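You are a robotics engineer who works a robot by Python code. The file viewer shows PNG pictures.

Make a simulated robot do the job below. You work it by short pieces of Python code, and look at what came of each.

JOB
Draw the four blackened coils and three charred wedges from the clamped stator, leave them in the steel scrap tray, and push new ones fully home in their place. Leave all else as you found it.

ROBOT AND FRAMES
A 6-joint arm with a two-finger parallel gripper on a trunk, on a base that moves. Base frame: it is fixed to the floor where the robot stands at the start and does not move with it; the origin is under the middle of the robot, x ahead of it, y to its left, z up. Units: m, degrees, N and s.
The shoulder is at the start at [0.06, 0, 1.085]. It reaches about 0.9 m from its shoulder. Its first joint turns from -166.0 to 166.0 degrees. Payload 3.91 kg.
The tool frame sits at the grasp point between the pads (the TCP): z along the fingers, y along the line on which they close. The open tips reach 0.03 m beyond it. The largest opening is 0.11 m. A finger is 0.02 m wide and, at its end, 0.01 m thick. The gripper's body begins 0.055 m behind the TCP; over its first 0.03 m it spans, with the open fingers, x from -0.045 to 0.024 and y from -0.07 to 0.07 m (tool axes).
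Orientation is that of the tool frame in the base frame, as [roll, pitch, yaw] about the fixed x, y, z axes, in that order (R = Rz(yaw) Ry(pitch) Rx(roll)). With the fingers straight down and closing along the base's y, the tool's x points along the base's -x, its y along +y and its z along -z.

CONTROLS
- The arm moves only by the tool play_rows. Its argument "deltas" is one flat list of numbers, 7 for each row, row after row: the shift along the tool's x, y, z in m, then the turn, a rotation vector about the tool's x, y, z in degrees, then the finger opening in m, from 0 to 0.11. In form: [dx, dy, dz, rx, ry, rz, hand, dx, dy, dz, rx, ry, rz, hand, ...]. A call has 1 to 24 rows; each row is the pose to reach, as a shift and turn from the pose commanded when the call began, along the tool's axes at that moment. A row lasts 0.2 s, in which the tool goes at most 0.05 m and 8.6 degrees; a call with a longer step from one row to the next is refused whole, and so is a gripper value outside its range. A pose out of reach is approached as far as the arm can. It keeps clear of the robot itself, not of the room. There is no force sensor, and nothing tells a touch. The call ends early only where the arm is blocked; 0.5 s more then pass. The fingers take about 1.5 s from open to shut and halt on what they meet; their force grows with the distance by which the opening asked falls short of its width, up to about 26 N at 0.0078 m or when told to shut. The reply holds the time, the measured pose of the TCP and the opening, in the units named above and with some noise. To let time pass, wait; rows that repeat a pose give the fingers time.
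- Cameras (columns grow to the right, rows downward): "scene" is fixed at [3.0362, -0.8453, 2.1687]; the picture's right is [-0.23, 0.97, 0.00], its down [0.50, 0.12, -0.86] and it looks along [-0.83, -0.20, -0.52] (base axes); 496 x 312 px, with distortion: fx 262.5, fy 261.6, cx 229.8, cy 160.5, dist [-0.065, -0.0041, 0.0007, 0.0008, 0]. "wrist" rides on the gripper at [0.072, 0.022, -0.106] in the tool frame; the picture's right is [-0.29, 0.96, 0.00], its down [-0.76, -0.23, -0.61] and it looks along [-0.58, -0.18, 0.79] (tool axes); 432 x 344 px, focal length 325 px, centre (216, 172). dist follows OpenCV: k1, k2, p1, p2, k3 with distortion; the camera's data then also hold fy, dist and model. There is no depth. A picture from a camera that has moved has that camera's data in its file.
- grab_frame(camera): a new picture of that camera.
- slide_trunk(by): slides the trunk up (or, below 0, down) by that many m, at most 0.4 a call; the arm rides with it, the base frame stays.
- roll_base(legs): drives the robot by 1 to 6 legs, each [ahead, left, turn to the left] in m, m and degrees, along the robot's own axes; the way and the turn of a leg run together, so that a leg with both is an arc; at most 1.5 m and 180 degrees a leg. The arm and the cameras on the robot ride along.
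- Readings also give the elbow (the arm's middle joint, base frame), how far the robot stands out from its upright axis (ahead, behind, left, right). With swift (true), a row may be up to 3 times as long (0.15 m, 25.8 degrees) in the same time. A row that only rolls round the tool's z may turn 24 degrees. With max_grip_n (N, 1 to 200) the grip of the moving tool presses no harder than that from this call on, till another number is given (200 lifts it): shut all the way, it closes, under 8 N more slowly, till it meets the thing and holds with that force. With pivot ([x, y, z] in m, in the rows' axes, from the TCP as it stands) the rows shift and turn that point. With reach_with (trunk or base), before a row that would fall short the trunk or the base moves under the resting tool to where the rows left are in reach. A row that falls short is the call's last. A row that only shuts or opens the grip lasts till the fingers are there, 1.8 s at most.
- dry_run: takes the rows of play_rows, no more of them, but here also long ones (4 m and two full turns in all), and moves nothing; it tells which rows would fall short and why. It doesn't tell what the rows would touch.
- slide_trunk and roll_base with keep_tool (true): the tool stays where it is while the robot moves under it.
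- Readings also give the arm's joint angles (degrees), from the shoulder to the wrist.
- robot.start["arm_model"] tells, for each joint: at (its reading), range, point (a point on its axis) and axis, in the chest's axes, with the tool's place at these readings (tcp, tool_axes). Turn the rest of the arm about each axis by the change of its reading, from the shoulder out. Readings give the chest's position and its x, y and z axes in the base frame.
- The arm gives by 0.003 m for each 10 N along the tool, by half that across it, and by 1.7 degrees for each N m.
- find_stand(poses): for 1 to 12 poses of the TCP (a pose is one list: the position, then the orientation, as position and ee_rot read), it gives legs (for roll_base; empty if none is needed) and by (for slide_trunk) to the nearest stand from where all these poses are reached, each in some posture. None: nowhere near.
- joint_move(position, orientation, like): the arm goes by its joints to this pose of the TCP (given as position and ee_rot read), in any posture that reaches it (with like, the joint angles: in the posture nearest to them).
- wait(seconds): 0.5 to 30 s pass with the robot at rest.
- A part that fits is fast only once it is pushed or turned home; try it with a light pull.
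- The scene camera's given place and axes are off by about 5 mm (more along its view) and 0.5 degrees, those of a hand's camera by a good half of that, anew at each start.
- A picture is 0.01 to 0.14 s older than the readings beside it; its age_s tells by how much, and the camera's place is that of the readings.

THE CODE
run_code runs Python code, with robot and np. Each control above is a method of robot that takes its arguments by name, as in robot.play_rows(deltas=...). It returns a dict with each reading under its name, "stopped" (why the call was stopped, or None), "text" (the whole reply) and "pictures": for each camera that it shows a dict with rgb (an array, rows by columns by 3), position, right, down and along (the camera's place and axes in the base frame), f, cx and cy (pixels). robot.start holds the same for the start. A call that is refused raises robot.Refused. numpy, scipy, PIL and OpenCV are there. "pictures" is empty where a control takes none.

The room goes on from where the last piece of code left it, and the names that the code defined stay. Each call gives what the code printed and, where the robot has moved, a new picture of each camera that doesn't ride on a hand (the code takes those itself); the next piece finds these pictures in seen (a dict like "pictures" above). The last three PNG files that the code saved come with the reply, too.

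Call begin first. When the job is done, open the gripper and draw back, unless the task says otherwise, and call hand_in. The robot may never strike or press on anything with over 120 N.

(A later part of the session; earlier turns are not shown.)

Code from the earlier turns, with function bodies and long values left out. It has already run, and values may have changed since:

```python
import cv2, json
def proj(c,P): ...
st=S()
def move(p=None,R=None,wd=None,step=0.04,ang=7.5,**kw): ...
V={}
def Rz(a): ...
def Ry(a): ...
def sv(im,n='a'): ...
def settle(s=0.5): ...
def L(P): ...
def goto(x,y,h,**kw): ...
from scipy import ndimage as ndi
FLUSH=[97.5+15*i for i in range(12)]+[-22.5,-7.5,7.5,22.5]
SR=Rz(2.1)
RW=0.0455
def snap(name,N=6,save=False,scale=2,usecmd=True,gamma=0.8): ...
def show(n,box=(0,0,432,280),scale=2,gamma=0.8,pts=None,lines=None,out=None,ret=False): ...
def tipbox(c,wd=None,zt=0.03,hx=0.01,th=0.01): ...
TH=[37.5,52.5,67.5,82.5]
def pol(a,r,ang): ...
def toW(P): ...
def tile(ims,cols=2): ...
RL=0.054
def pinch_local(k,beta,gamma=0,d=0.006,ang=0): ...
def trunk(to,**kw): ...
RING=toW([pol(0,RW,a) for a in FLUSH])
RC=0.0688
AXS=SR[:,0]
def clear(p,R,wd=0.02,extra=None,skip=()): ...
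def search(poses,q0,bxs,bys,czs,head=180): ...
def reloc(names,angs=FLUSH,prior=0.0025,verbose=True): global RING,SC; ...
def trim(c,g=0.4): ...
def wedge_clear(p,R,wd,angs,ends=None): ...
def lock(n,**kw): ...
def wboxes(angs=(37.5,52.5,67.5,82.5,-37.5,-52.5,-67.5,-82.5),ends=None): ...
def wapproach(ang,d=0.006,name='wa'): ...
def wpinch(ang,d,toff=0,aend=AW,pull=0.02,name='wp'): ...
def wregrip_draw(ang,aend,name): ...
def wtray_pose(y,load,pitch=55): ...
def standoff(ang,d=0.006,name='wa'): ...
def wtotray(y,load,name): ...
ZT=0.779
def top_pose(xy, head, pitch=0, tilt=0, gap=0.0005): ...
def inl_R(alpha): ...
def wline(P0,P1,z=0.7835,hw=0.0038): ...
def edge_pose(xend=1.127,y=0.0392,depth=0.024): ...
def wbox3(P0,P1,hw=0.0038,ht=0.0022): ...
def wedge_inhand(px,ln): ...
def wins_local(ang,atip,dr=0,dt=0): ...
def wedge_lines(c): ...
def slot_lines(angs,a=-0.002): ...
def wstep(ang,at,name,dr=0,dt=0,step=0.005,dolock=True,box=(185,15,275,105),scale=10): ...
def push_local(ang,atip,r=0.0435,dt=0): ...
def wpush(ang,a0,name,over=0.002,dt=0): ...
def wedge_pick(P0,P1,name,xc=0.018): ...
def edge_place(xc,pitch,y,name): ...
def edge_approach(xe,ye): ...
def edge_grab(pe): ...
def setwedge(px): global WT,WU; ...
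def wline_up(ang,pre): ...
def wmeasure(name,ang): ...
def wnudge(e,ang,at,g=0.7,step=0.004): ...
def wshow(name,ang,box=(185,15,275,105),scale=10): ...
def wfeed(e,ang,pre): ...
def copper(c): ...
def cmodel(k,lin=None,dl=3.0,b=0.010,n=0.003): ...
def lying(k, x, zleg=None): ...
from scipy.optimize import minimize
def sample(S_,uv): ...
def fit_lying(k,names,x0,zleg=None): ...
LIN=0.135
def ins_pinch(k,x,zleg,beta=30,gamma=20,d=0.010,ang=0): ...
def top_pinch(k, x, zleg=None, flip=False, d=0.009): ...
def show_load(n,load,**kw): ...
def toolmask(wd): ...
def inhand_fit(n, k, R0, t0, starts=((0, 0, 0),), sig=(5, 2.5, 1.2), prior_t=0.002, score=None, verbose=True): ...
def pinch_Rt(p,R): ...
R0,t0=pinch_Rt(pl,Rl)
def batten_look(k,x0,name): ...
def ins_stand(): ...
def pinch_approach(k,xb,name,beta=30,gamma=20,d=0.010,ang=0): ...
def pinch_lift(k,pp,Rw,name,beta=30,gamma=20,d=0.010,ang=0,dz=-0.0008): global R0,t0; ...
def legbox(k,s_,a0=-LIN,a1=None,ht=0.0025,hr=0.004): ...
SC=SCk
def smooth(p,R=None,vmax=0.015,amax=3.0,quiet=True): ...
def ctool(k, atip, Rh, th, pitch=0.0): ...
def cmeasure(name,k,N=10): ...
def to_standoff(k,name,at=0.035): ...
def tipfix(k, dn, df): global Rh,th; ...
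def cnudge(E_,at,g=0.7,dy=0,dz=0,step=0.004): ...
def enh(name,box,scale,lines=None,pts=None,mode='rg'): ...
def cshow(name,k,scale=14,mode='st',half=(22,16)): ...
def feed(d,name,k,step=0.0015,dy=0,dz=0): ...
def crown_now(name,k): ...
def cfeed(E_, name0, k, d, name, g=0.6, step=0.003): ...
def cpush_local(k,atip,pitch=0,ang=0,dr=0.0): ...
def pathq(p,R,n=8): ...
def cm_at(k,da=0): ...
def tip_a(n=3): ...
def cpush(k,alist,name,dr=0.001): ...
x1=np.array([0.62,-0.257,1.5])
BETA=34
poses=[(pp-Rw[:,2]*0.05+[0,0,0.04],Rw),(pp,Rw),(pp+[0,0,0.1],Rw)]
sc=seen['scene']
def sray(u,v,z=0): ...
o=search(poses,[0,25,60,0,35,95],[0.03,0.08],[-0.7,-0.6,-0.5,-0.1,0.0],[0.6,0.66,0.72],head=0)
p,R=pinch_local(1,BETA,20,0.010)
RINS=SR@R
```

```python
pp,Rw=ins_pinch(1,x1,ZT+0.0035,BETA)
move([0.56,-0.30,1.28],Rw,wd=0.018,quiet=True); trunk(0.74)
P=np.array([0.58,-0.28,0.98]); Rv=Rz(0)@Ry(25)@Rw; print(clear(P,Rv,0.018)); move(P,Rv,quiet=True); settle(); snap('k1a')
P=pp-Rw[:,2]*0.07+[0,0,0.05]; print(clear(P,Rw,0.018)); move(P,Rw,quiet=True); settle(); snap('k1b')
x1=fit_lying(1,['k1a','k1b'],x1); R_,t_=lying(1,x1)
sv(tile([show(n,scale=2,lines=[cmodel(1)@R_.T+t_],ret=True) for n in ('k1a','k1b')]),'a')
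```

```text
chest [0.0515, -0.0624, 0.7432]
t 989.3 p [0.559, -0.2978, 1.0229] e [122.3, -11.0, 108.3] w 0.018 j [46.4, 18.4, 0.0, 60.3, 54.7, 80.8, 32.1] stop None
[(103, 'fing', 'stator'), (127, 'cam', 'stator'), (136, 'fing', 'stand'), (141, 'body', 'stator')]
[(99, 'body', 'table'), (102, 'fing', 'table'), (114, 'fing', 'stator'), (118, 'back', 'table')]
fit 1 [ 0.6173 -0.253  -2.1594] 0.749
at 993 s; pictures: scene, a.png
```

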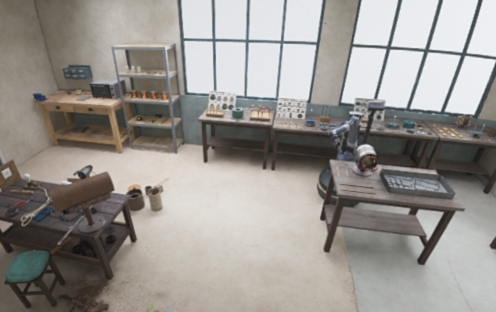

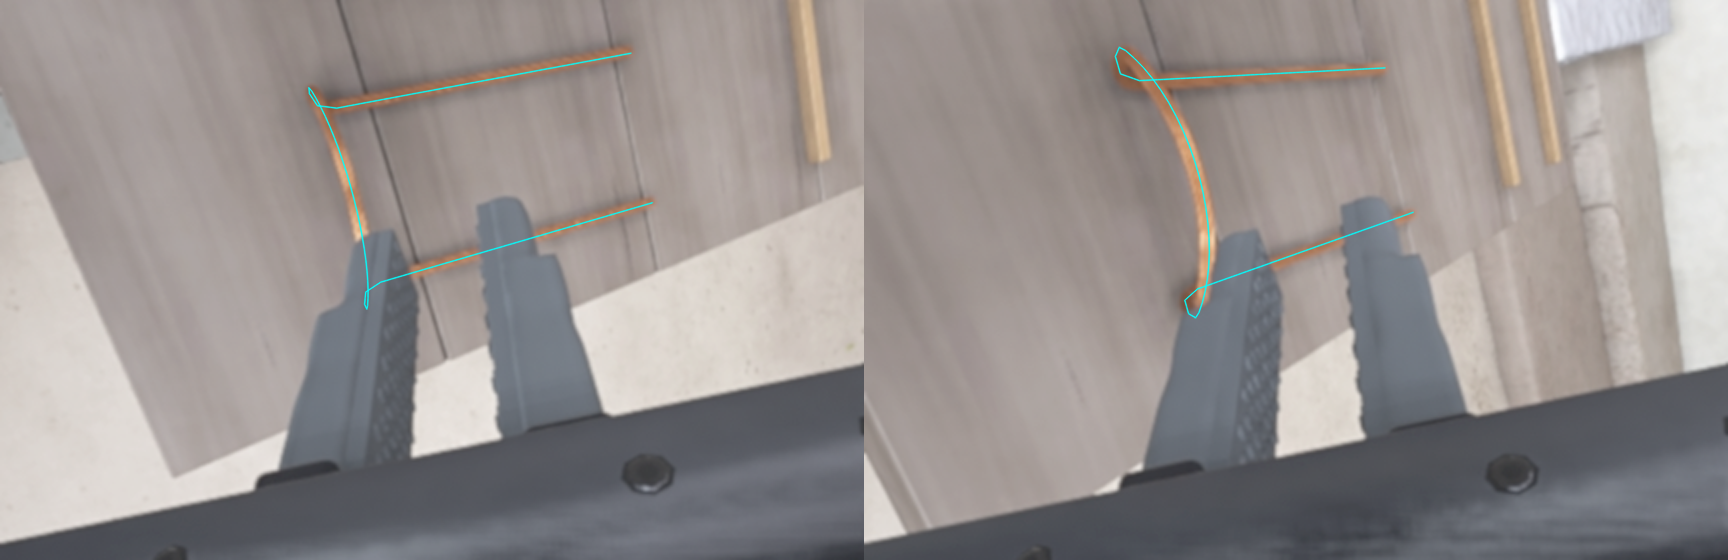

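```python
def pinch_approach2(k,xb,name,zleg=ZT+0.0035,beta=30,gamma=20,d=0.010,ang=0):
    pp,Rw=ins_pinch(k,xb,zleg,beta,gamma,d,ang); print(clear(pp,Rw,0.018))
    move(pp-Rw[:,2]*0.05+[0,0,0.02],Rw,wd=0.018,quiet=True); settle(); trim(snap('tmp',N=1),0.7)
    move(pp-Rw[:,2]*0.028,Rw,step=0.015); settle(); c=snap(name); trim(c,0.5)
    R_,t_=lying(k,xb,zleg); show(name,scale=3,lines=[cmodel(k)@R_.T+t_]+tipbox(c),out='a'); return pp,Rw
pp,Rw=pinch_approach2(1,x1,'k1c',beta=BETA)
def fit_full(k,names,x0,zleg=ZT+0.0035):
    global RC
    RC0=RC; x=np.r_[x0,RC,zleg]
    try:
        for sg in (3,1.5):
            Ss={n:ndi.gaussian_filter(copper(V[n])*toolmask(V[n]['width']),sg) for n in names}
            sc_=np.array([0.001,0.001,0.5,0.001,0.001])
            def f(d):
                global RC
                y=x+d*sc_; RC=y[3]; M=cmodel(k); R,t=lying(k,y[:3],y[4]); P=M@R.T+t
                return -sum(sample(Ss[n],proj(V[n],P)).mean() for n in names)
            s=minimize(f,np.zeros(5),method='Nelder-Mead',options=dict(initial_simplex=np.vstack([np.zeros(5),np.eye(5)*sg]),xatol=0.02,fatol=1e-6)); x=x+s.x*sc_
    finally: RC=RC0
    print(x,-s.fun/len(names)); return x
xf=fit_full(1,['k1a','k1b','k1c'],x1)
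```

```text
[(11, 'body', 'table'), (15, 'fing', 'table'), (26, 'back', 'table'), (67, 'cam', 'stator')]
t 995.6 p [0.5791, -0.2678, 0.8443] e [122.3, -11.1, 104.7] w 0.018 j [40.9, 20.7, 0.0, 88.6, 63.8, 56.9, 9.1] stop None
[ 0.6192 -0.2529 -2.1292  0.0656  0.7824] 0.7534030278523763
at 996 s; pictures: scene, a.png
```

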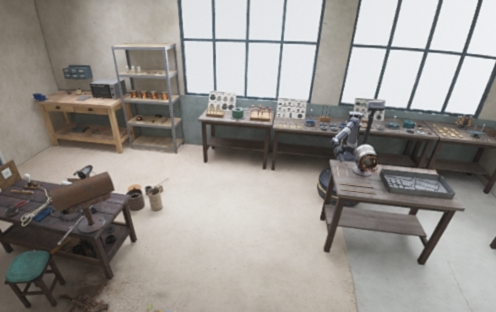

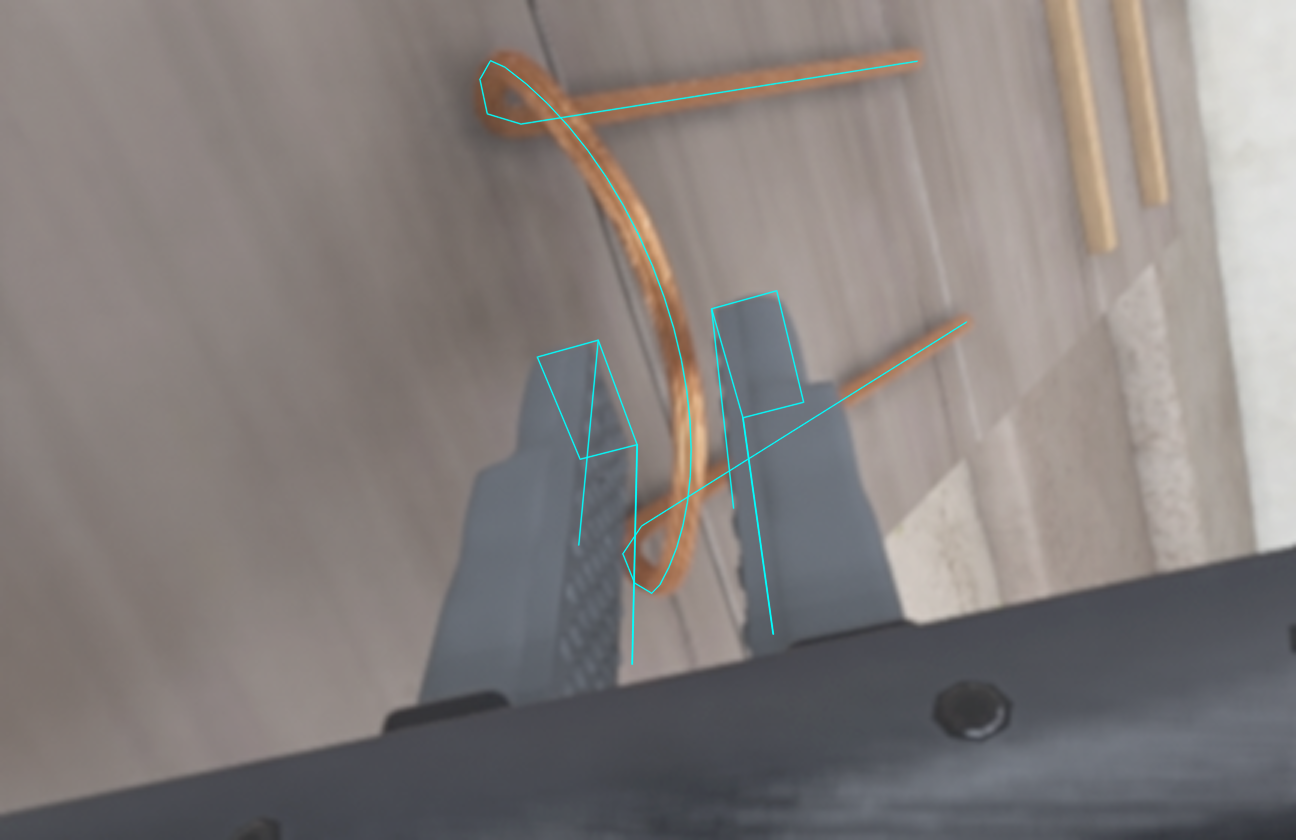

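```python
pinch_lift(1,pp+[0.0005,0,0],Rw,'k1p',beta=BETA)
```

```text
w 0.0063
w 0.0063
at 1003 s; pictures: scene, a.png
```

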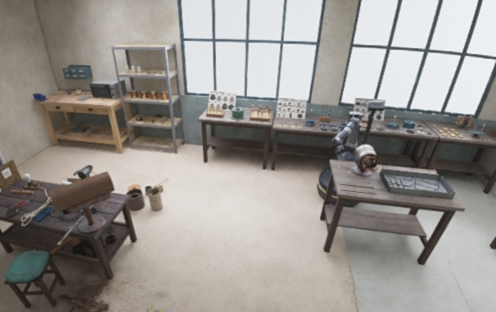

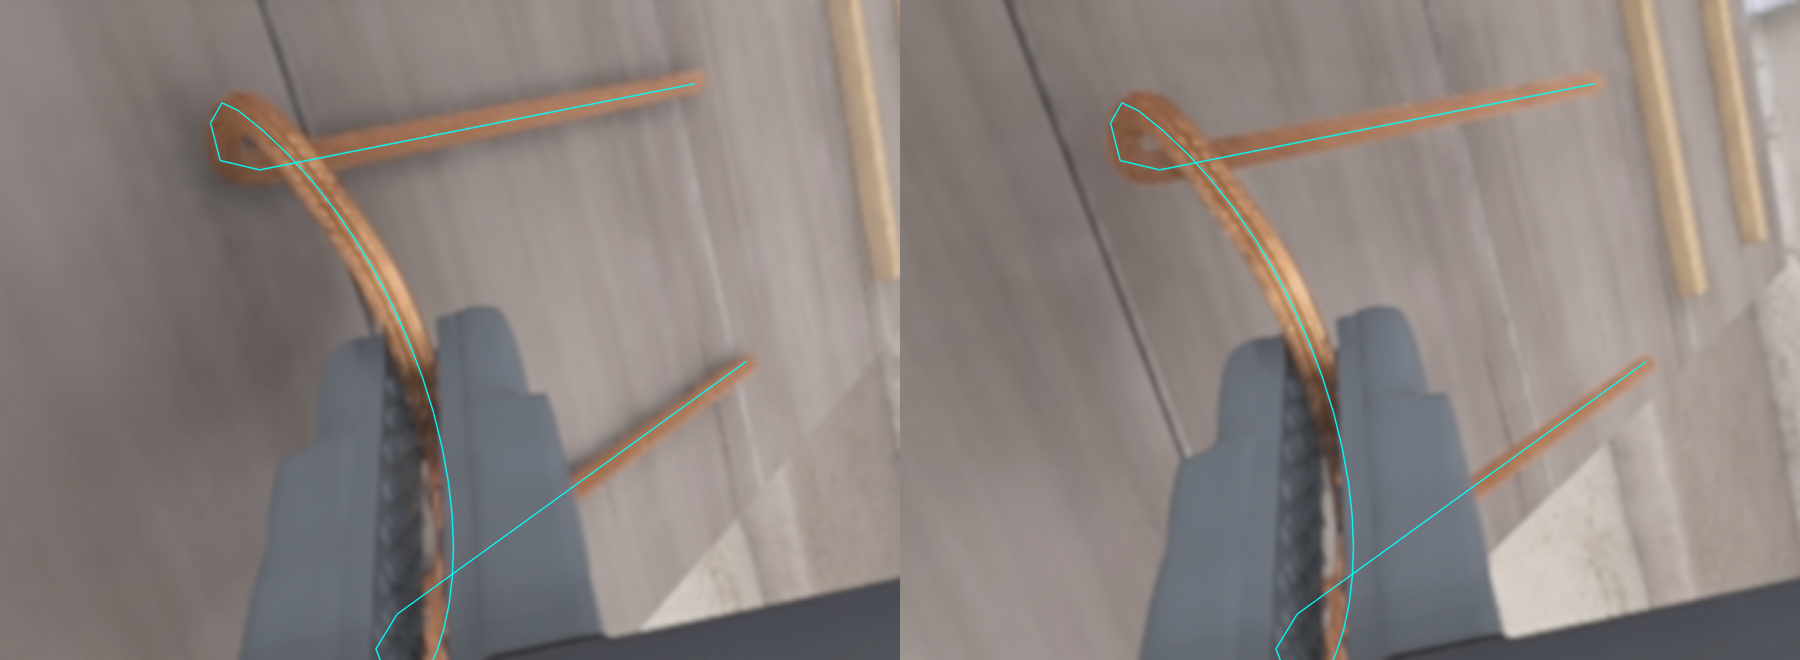

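```python
Rh,th=R0.copy(),t0.copy(); ld=cmodel(1)@Rh.T+th
smooth(st.p+[0,0.0,0.16],vmax=0.02); trunk(0.87); smooth(st.p+[0,0.07,0.0],vmax=0.02); settle(); snap('k1q')
goto(0.07,-0.5,45); settle(); snap('k1r')
sv(tile([show_load(n,ld,box=(80,0,380,220),scale=3) for n in ('k1q','k1r')]))
```

```text
chest [0.0504, -0.0627, 0.8668]
t 1008.4 p [0.6036, -0.2602, 1.1562] e [122.3, -11.1, 104.5] w 0.0063 j [37.6, 18.1, 0.0, 59.5, 50.2, 71.9, 40.7] stop None
base [0.0691, -0.5031, 45.3] None
t 1015.2 p [0.5524, -0.2004, 1.1539] e [122.3, -11.2, 150.1] w 0.0063 j [30.8, 12.4, 0.0, 66.6, 47.8, 66.0, 44.4] stop None
at 1016 s; pictures: scene, a.png
```

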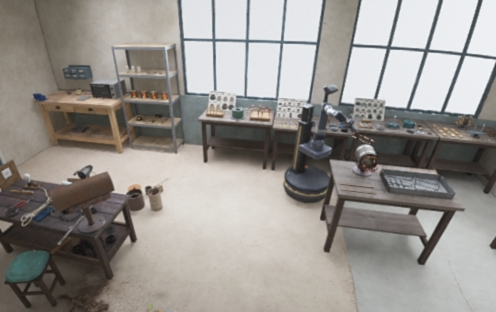

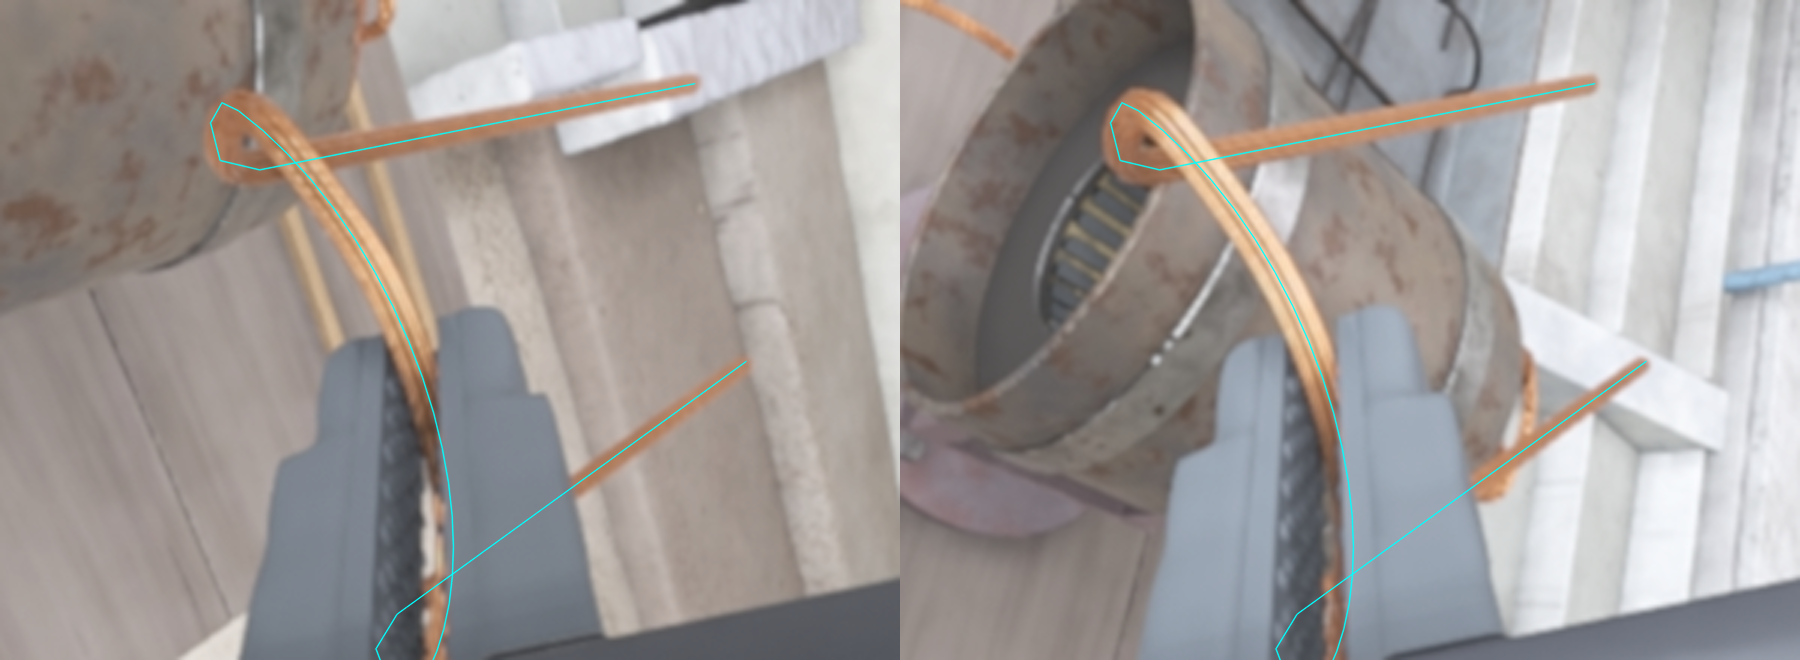

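```python
print(st.w); assert st.w==0
goto(0.25,-0.80,70); goto(0.85,-0.82,90); settle(); snap('k1s'); goto(1.45,-0.72,135); goto(1.58,-0.17,180); settle(); snap('k1t')
sv(tile([show_load(n,ld,box=(80,0,380,220),scale=3) for n in ('k1s','k1t')]))
```

```text
0.0
base [0.2524, -0.7997, 70.1] None
t 1019.2 p [0.5629, -0.3227, 1.1536] e [122.3, -11.2, 175.1] w 0.0063 j [30.8, 12.4, 0.0, 66.6, 47.8, 66.0, 44.4] stop None
base [0.8593, -0.8265, 90.1] None
t 1023.7 p [0.9889, -0.2708, 1.153] e [122.4, -11.1, -165.0] w 0.0063 j [30.8, 12.4, 0.0, 66.6, 47.8, 66.0, 44.4] stop None
base [1.4384, -0.7154, 134.9] None
t 1029.4 p [1.1413, -0.2346, 1.1543] e [122.4, -11.2, -120.2] w 0.0063 j [30.8, 12.4, 0.0, 66.6, 47.8, 66.0, 44.4] stop None
base [1.5844, -0.1658, 179.6] None
t 1034.7 p [1.0344, -0.0333, 1.1562] e [122.3, -11.1, -75.3] w 0.0063 j [32.2, 13.3, 0.0, 66.0, 48.9, 66.9, 43.5] stop None
at 1035 s; pictures: scene, a.png
```

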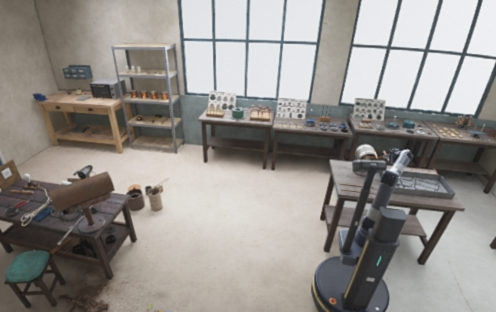

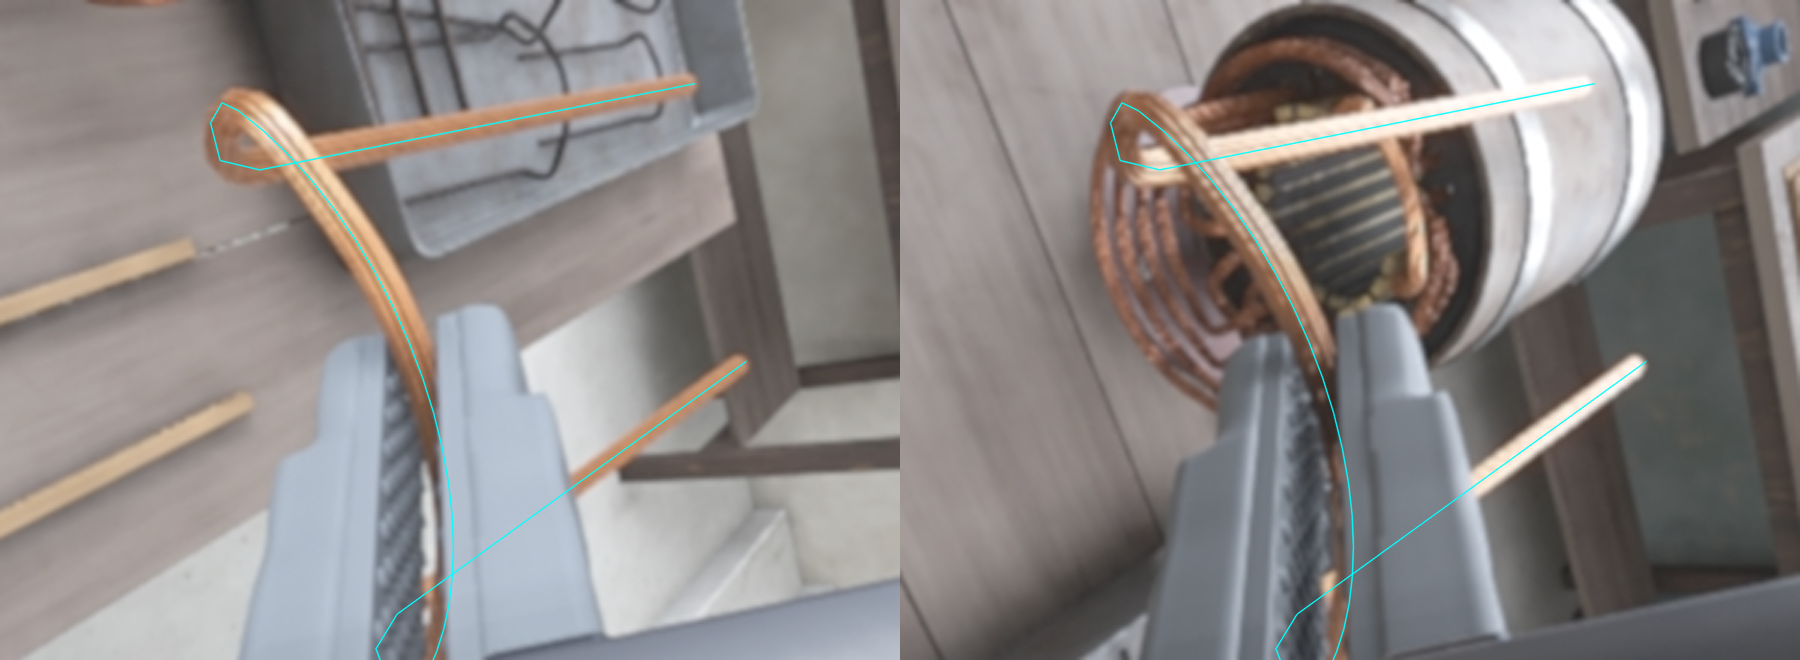

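```python
print(np.round(L(st.p+st.R@(Rh@pol(-LIN,RL,TH[1])+th)),3))
E_=to_standoff(1,'c1s')
sv(tile([cshow(n,1,scale=10) for n in ('k1p0','k1s')]),'a')
```

```text
[0.073 0.071 0.161]
c1s0 tips(a,y,z) [[91.2, 0.3, 1.0], [91.5, 0.3, 1.0]] rot [ 0.1  0.2 -0.2] w 0.0063
at 1042 s; pictures: scene, b.png, a.png
```

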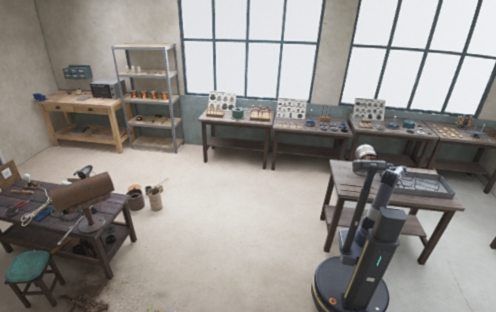

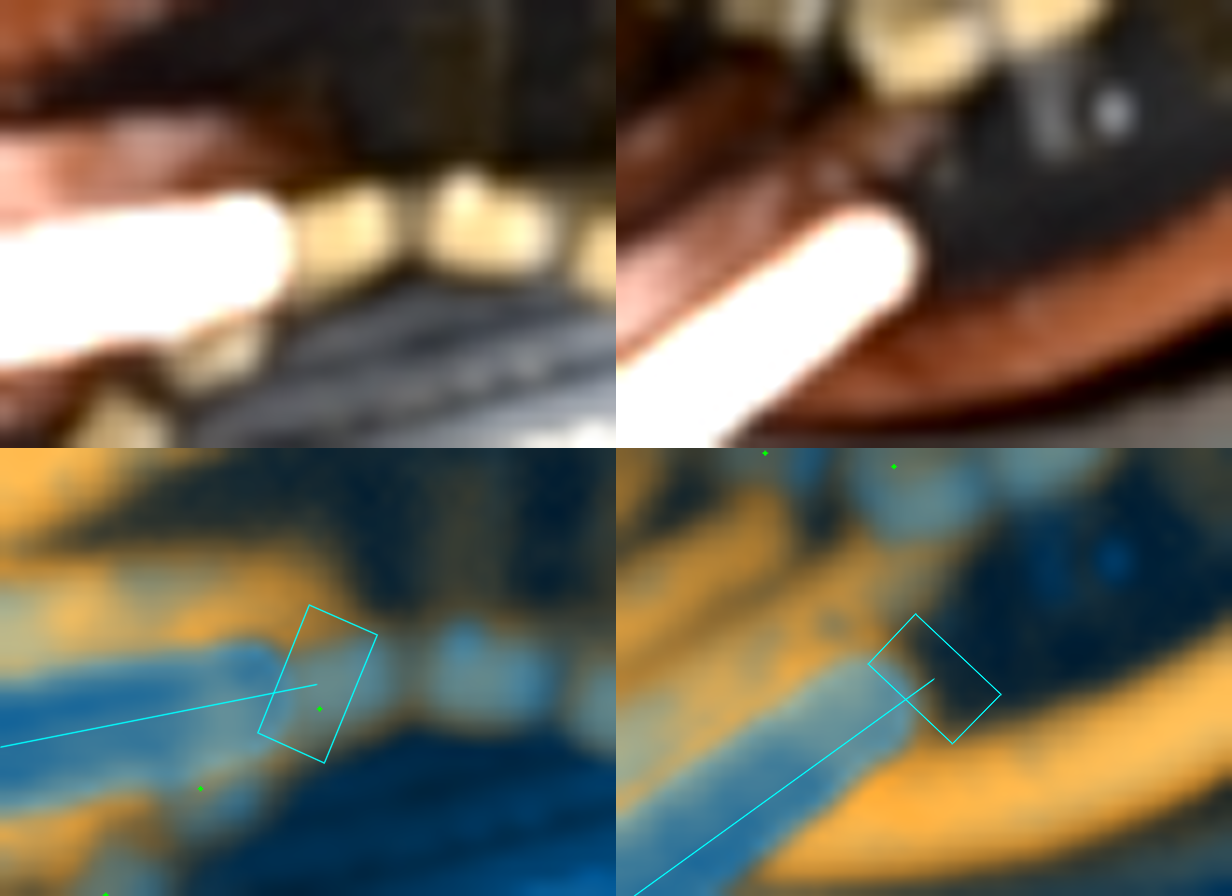

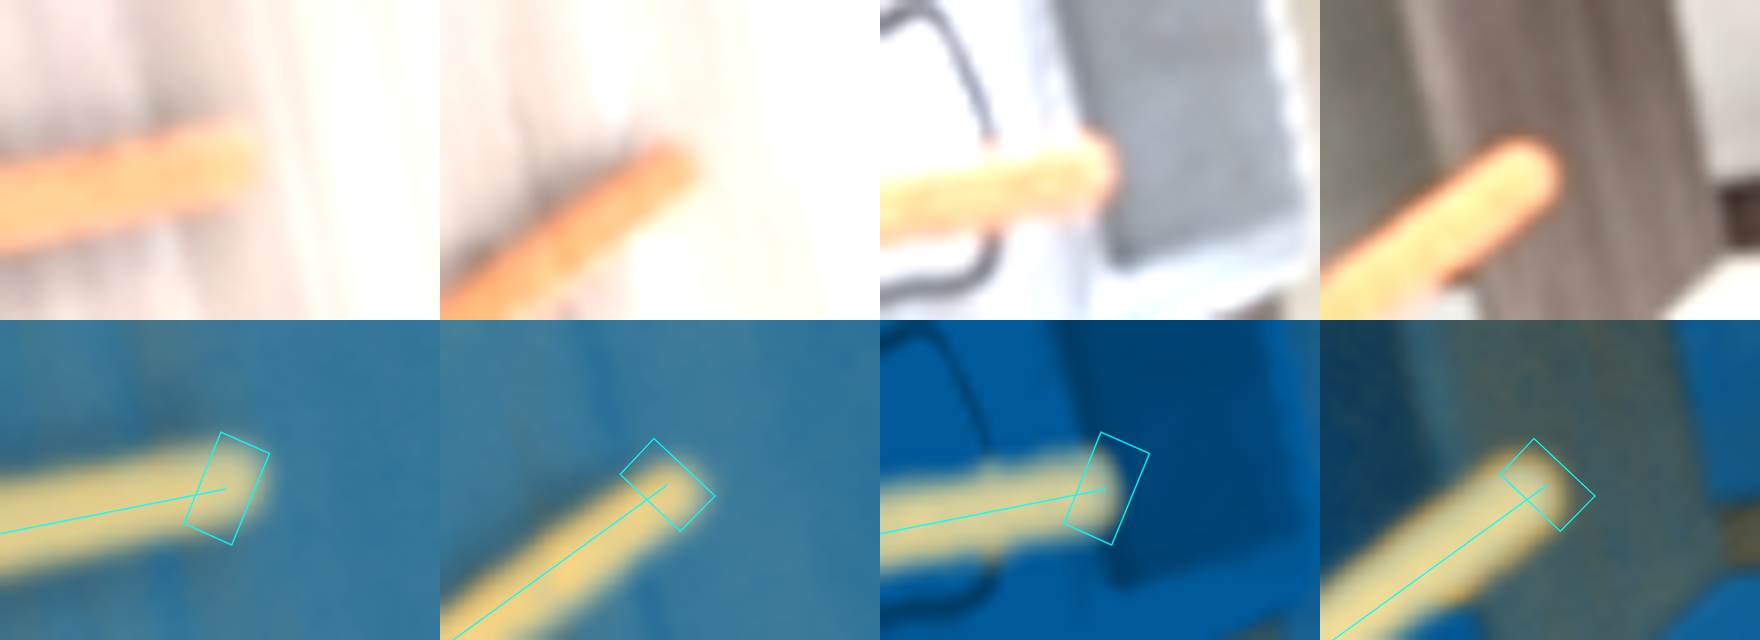

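```python
tipfix(1,[-5.1,0.4],[-4.7,1.7])
p,R=ctool(1,0.032,Rh,th); smooth(toW(p),SR@R,vmax=0.01); E_=cmeasure('c1s1',1); sv(cshow('c1s1',1),'a')
```

```text
tipfix rot [-0.19 -1.3   0.02] res [ 0.3  0.9 -0.2 -1.1]
c1s1 tips(a,y,z) [[32.1, 0.0, -0.4], [32.2, 0.0, -0.7]] rot [-0.2 -0.3 -0.1] w 0.0063
at 1045 s; pictures: scene, a.png
```

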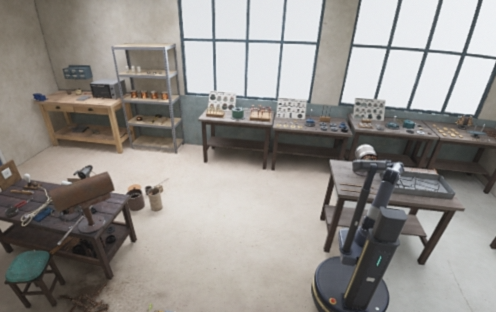

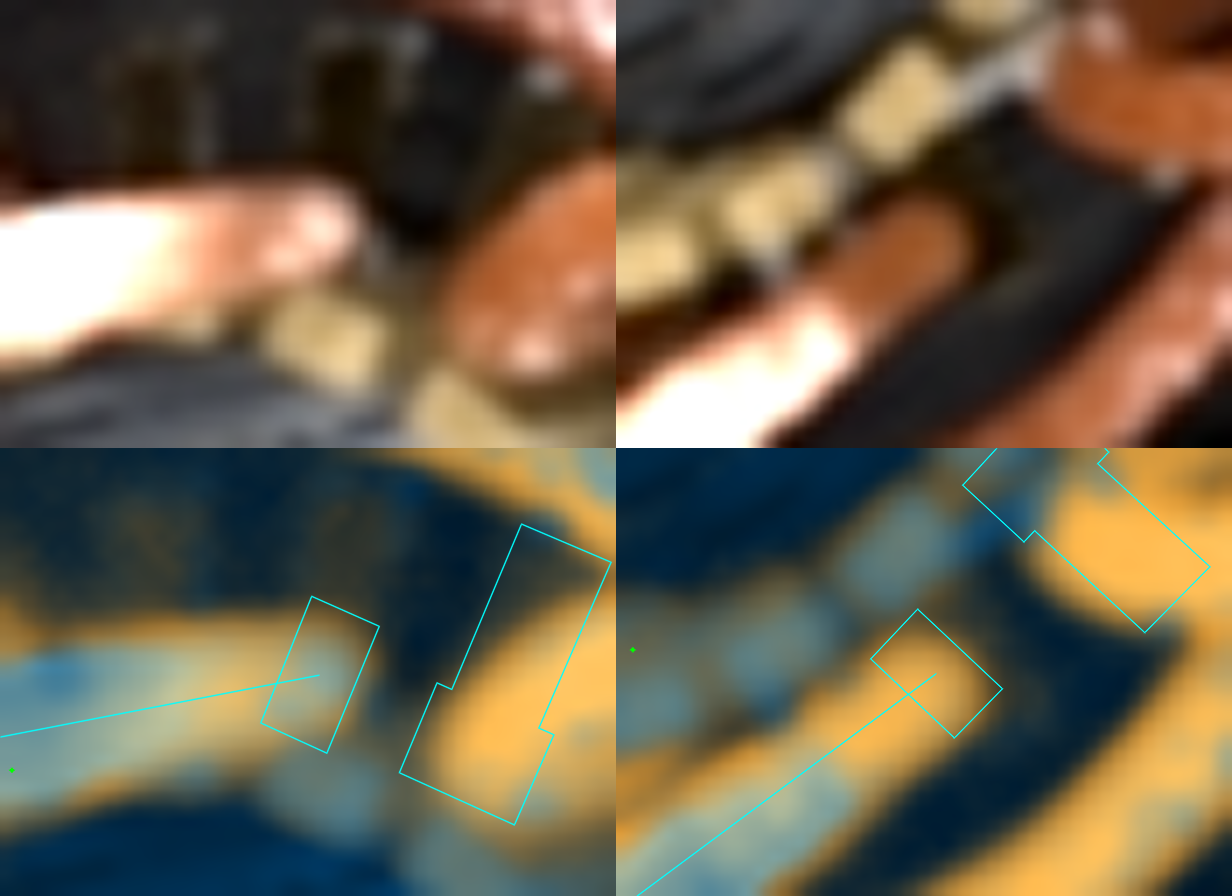

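```python
tipfix(1,[-0.6,0.0],[-1.0,1.1])
def cE(name,k):
    c=V[name]; return np.array([L(c['P']+c['R']@(Rh@pol(-LIN,RL,s_*TH[k])+th))-pol(0,RL,s_*TH[k]) for s_ in (-1,1)])
E_=cE('c1s1',1); print(np.round(E_*1e3,1))
cnudge(E_,0.024,g=0.9,dz=0.0004,step=0.003); move(st.p-0.014*AXS,step=0.003,quiet=True); E_=cmeasure('c1s2',1); sv(cshow('c1s2',1),'a')
```

```text
tipfix rot [-0.33 -0.23 -0.15] res [ 0.1  0.5 -0.  -0.6]
[[32.1  0.3 -0.9]
 [32.5  0.3 -1.7]]
c1s2 tips(a,y,z) [[10.1, 0.5, 1.2], [10.5, 0.5, 0.4]] rot [-0.5 -0.6 -0.2] w 0.0063
at 1048 s; pictures: scene, a.png
```

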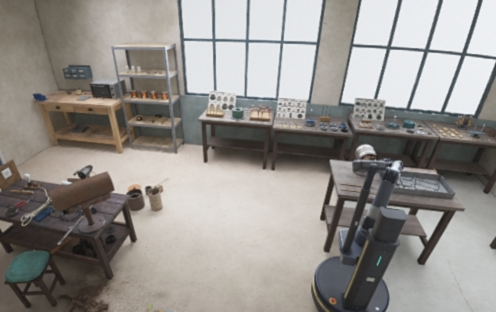

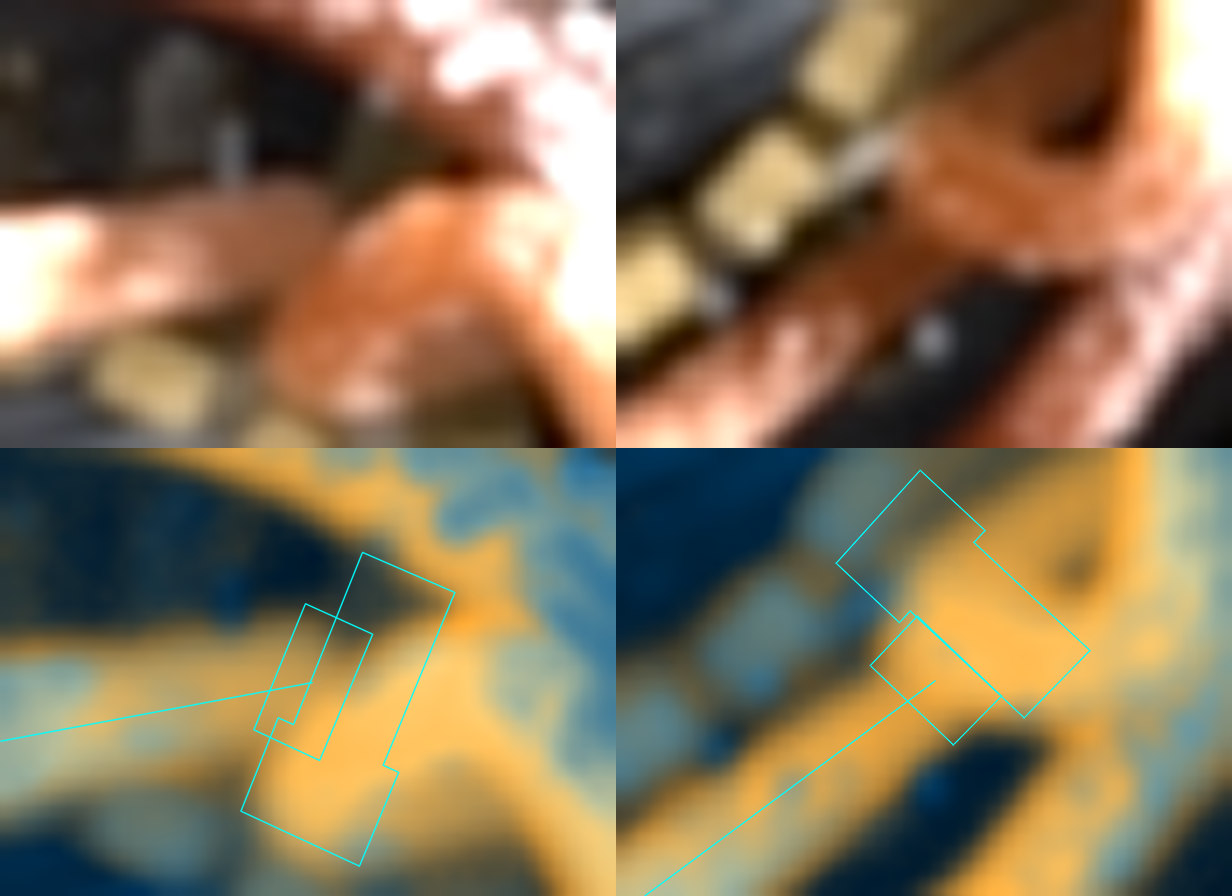

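```python
ld=cmodel(1)@Rh.T+th
E_=feed(0.014,'c1s3',1,dz=0.0004); sv(cshow('c1s3',1),'a')
sv(tile([show_load(n,ld,box=(100,0,360,200),scale=3.5) for n in ('c1s2','c1s3')]),'b')
```

```text
dev mm [2.6 1.  1.8] w 0.0063
c1s3 tips(a,y,z) [[0.0, -0.1, 3.7], [0.3, -0.1, 2.9]] rot [-0.5 -0.7 -0.2] w 0.0063
at 1052 s; pictures: scene, a.png, b.png
```

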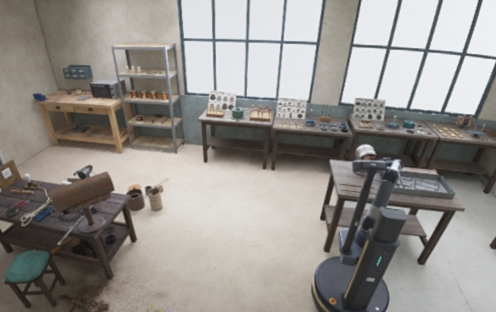

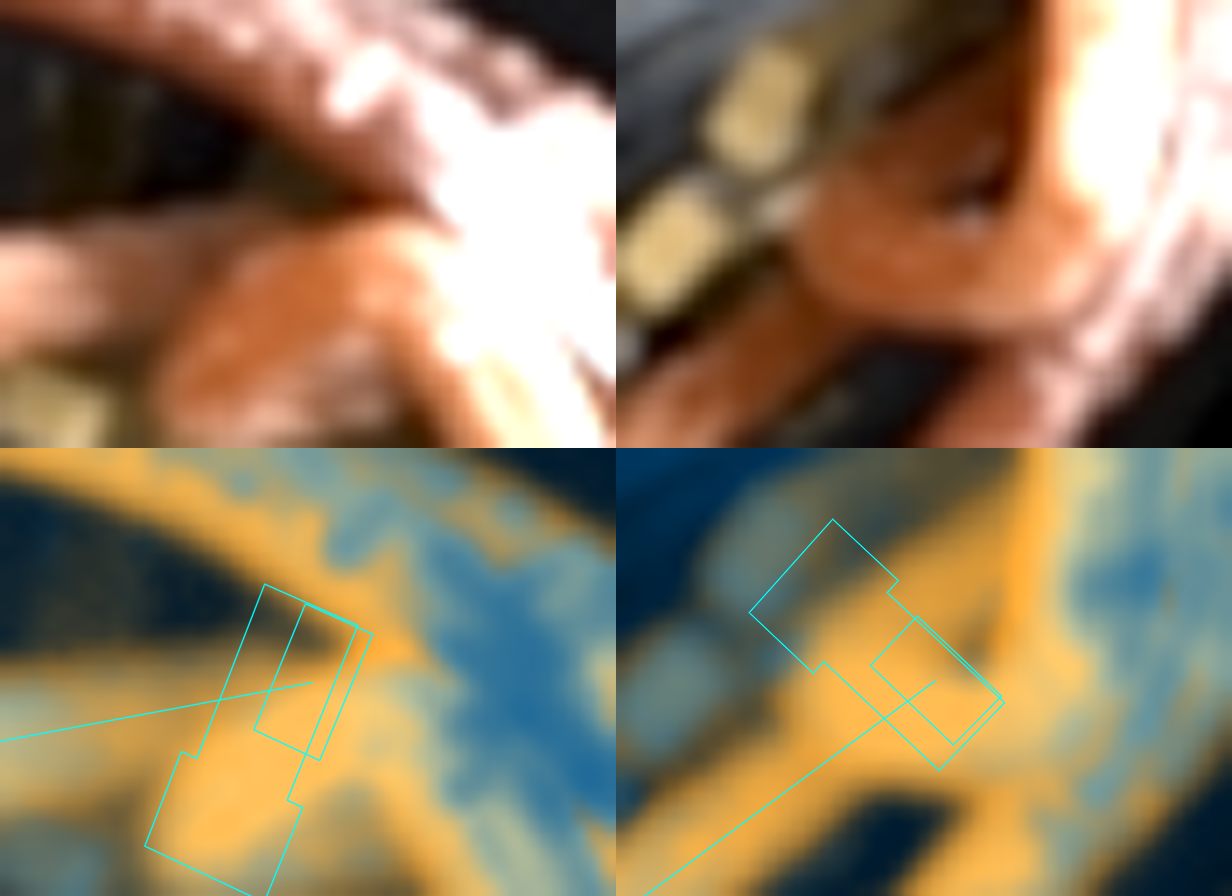

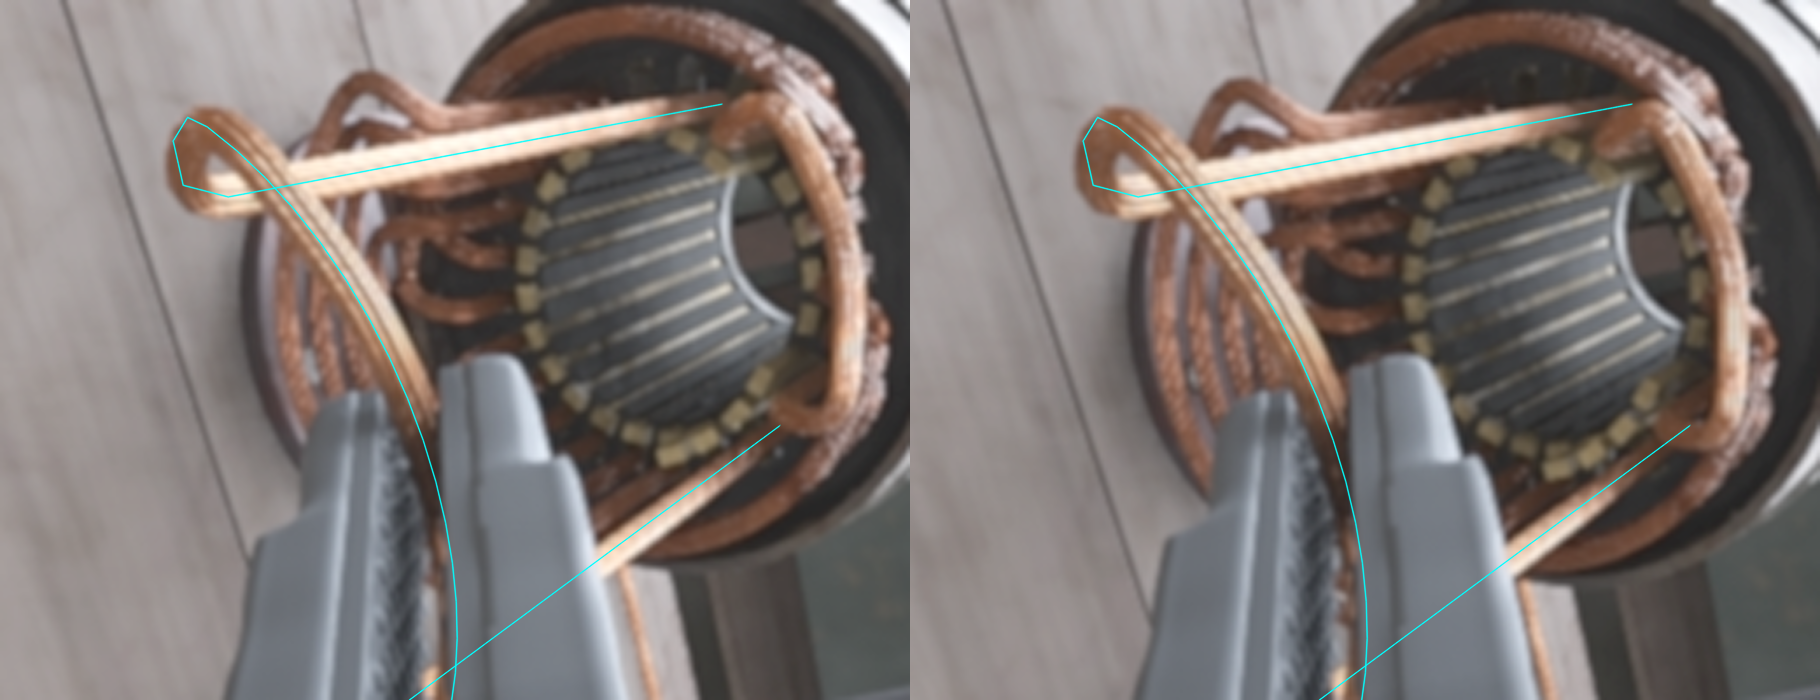

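```python
move(st.p+0.019*AXS,step=0.003,quiet=True); E_=cmeasure('c1s4',1); sv(cshow('c1s4',1),'a')
print(FLUSH)
```

```text
c1s4 tips(a,y,z) [[15.3, -0.1, 1.6], [15.7, -0.1, 0.8]] rot [-0.6 -0.6 -0.3] w 0.0063
[97.5, 112.5, 127.5, 142.5, 157.5, 172.5, 187.5, 202.5, 217.5, 232.5, 247.5, 262.5, -22.5, -7.5, 7.5, 22.5]
at 1054 s; pictures: scene, a.png
```

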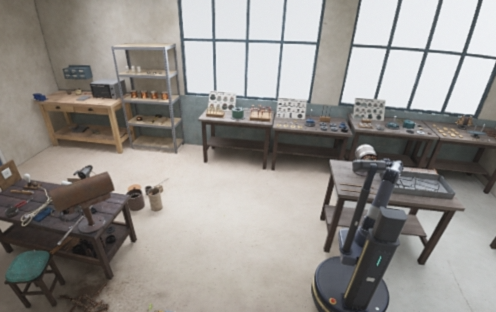

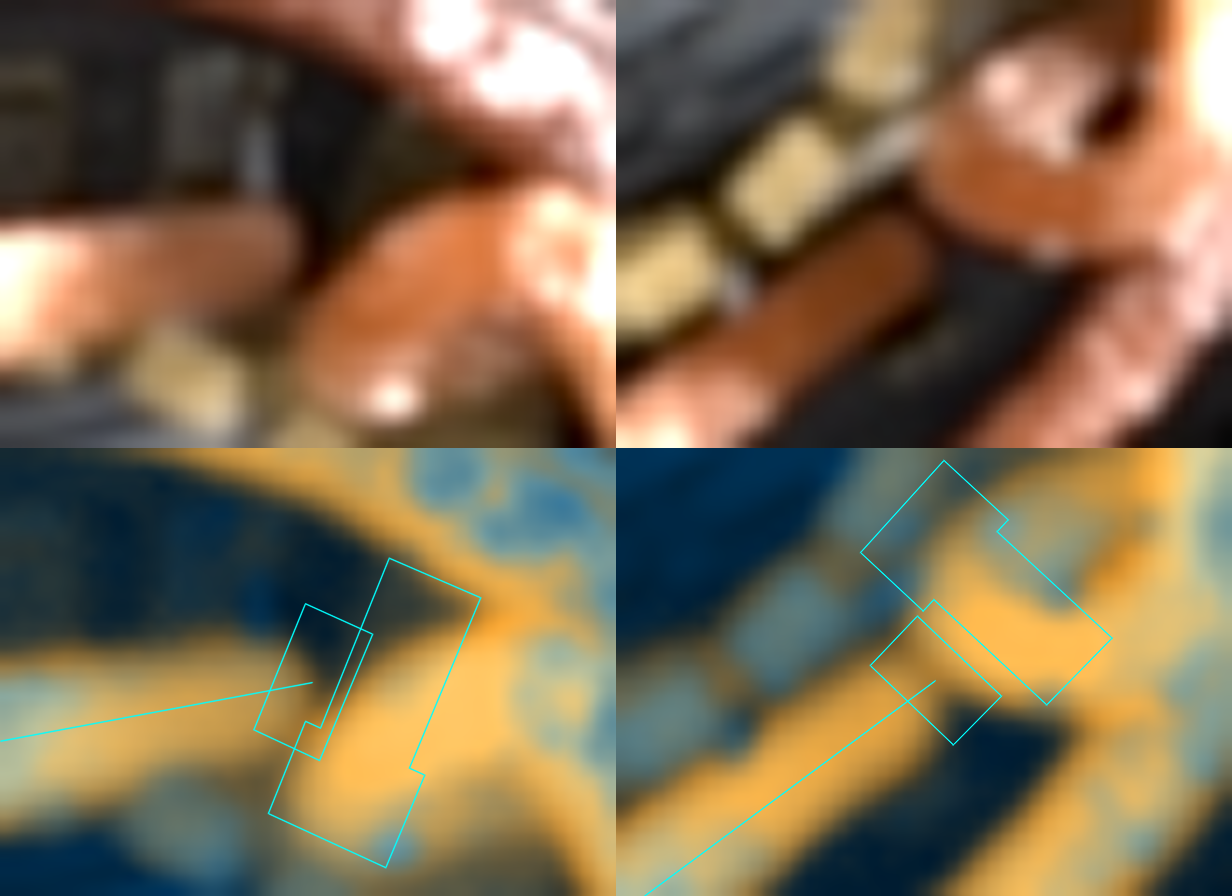

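```python
def zoomslots(name,k,box,scale=10,lo=20,hi=90):
    c=V[name]; a=c['f32']; im=np.clip((a-lo)/(hi-lo),0,1)**0.9
    V['_e']=dict(c); V['_e']['rgb']=(im*255).astype(np.uint8)
    Ls_=slot_lines([s*t for t in TH for s in (1,-1)],a=0.0)
    return tile([show('_e',box=box,scale=scale,gamma=1,ret=True),show('_e',box=box,scale=scale,gamma=1,lines=Ls_,pts=RING,ret=True)],2)
for n in ('c1s0','c1s1','c1s2','c1s4'):
    reloc([n],verbose=True); V[n]['SC']=SC.copy()
def withSC(n):
    global SC,RING
    SC=V[n]['SC'].copy(); RING=toW([pol(0,RW,a) for a in FLUSH])
ims=[]
for n in ('c1s0','c1s1','c1s4'):
    withSC(n); u,v=np.round(proj(V[n],toW(pol(0,0.055,-67.5)))[0]).astype(int); ims.append(zoomslots(n,1,(u-35,v-16,u+35,v+20),13))
sv(tile(ims,1),'a')
```

```text
reloc n 12 shift mm [-2.4 -0.1 -1.5] rms 0.42551180200757244
reloc n 13 shift mm [-3.2  0.4 -2.4] rms 0.5459402514139953
reloc n 13 shift mm [-2.5 -0.2 -2.7] rms 0.478092680838285
reloc n 13 shift mm [-3.1  0.  -2.3] rms 0.5845850296257723
at 1054 s; pictures: a.png
```

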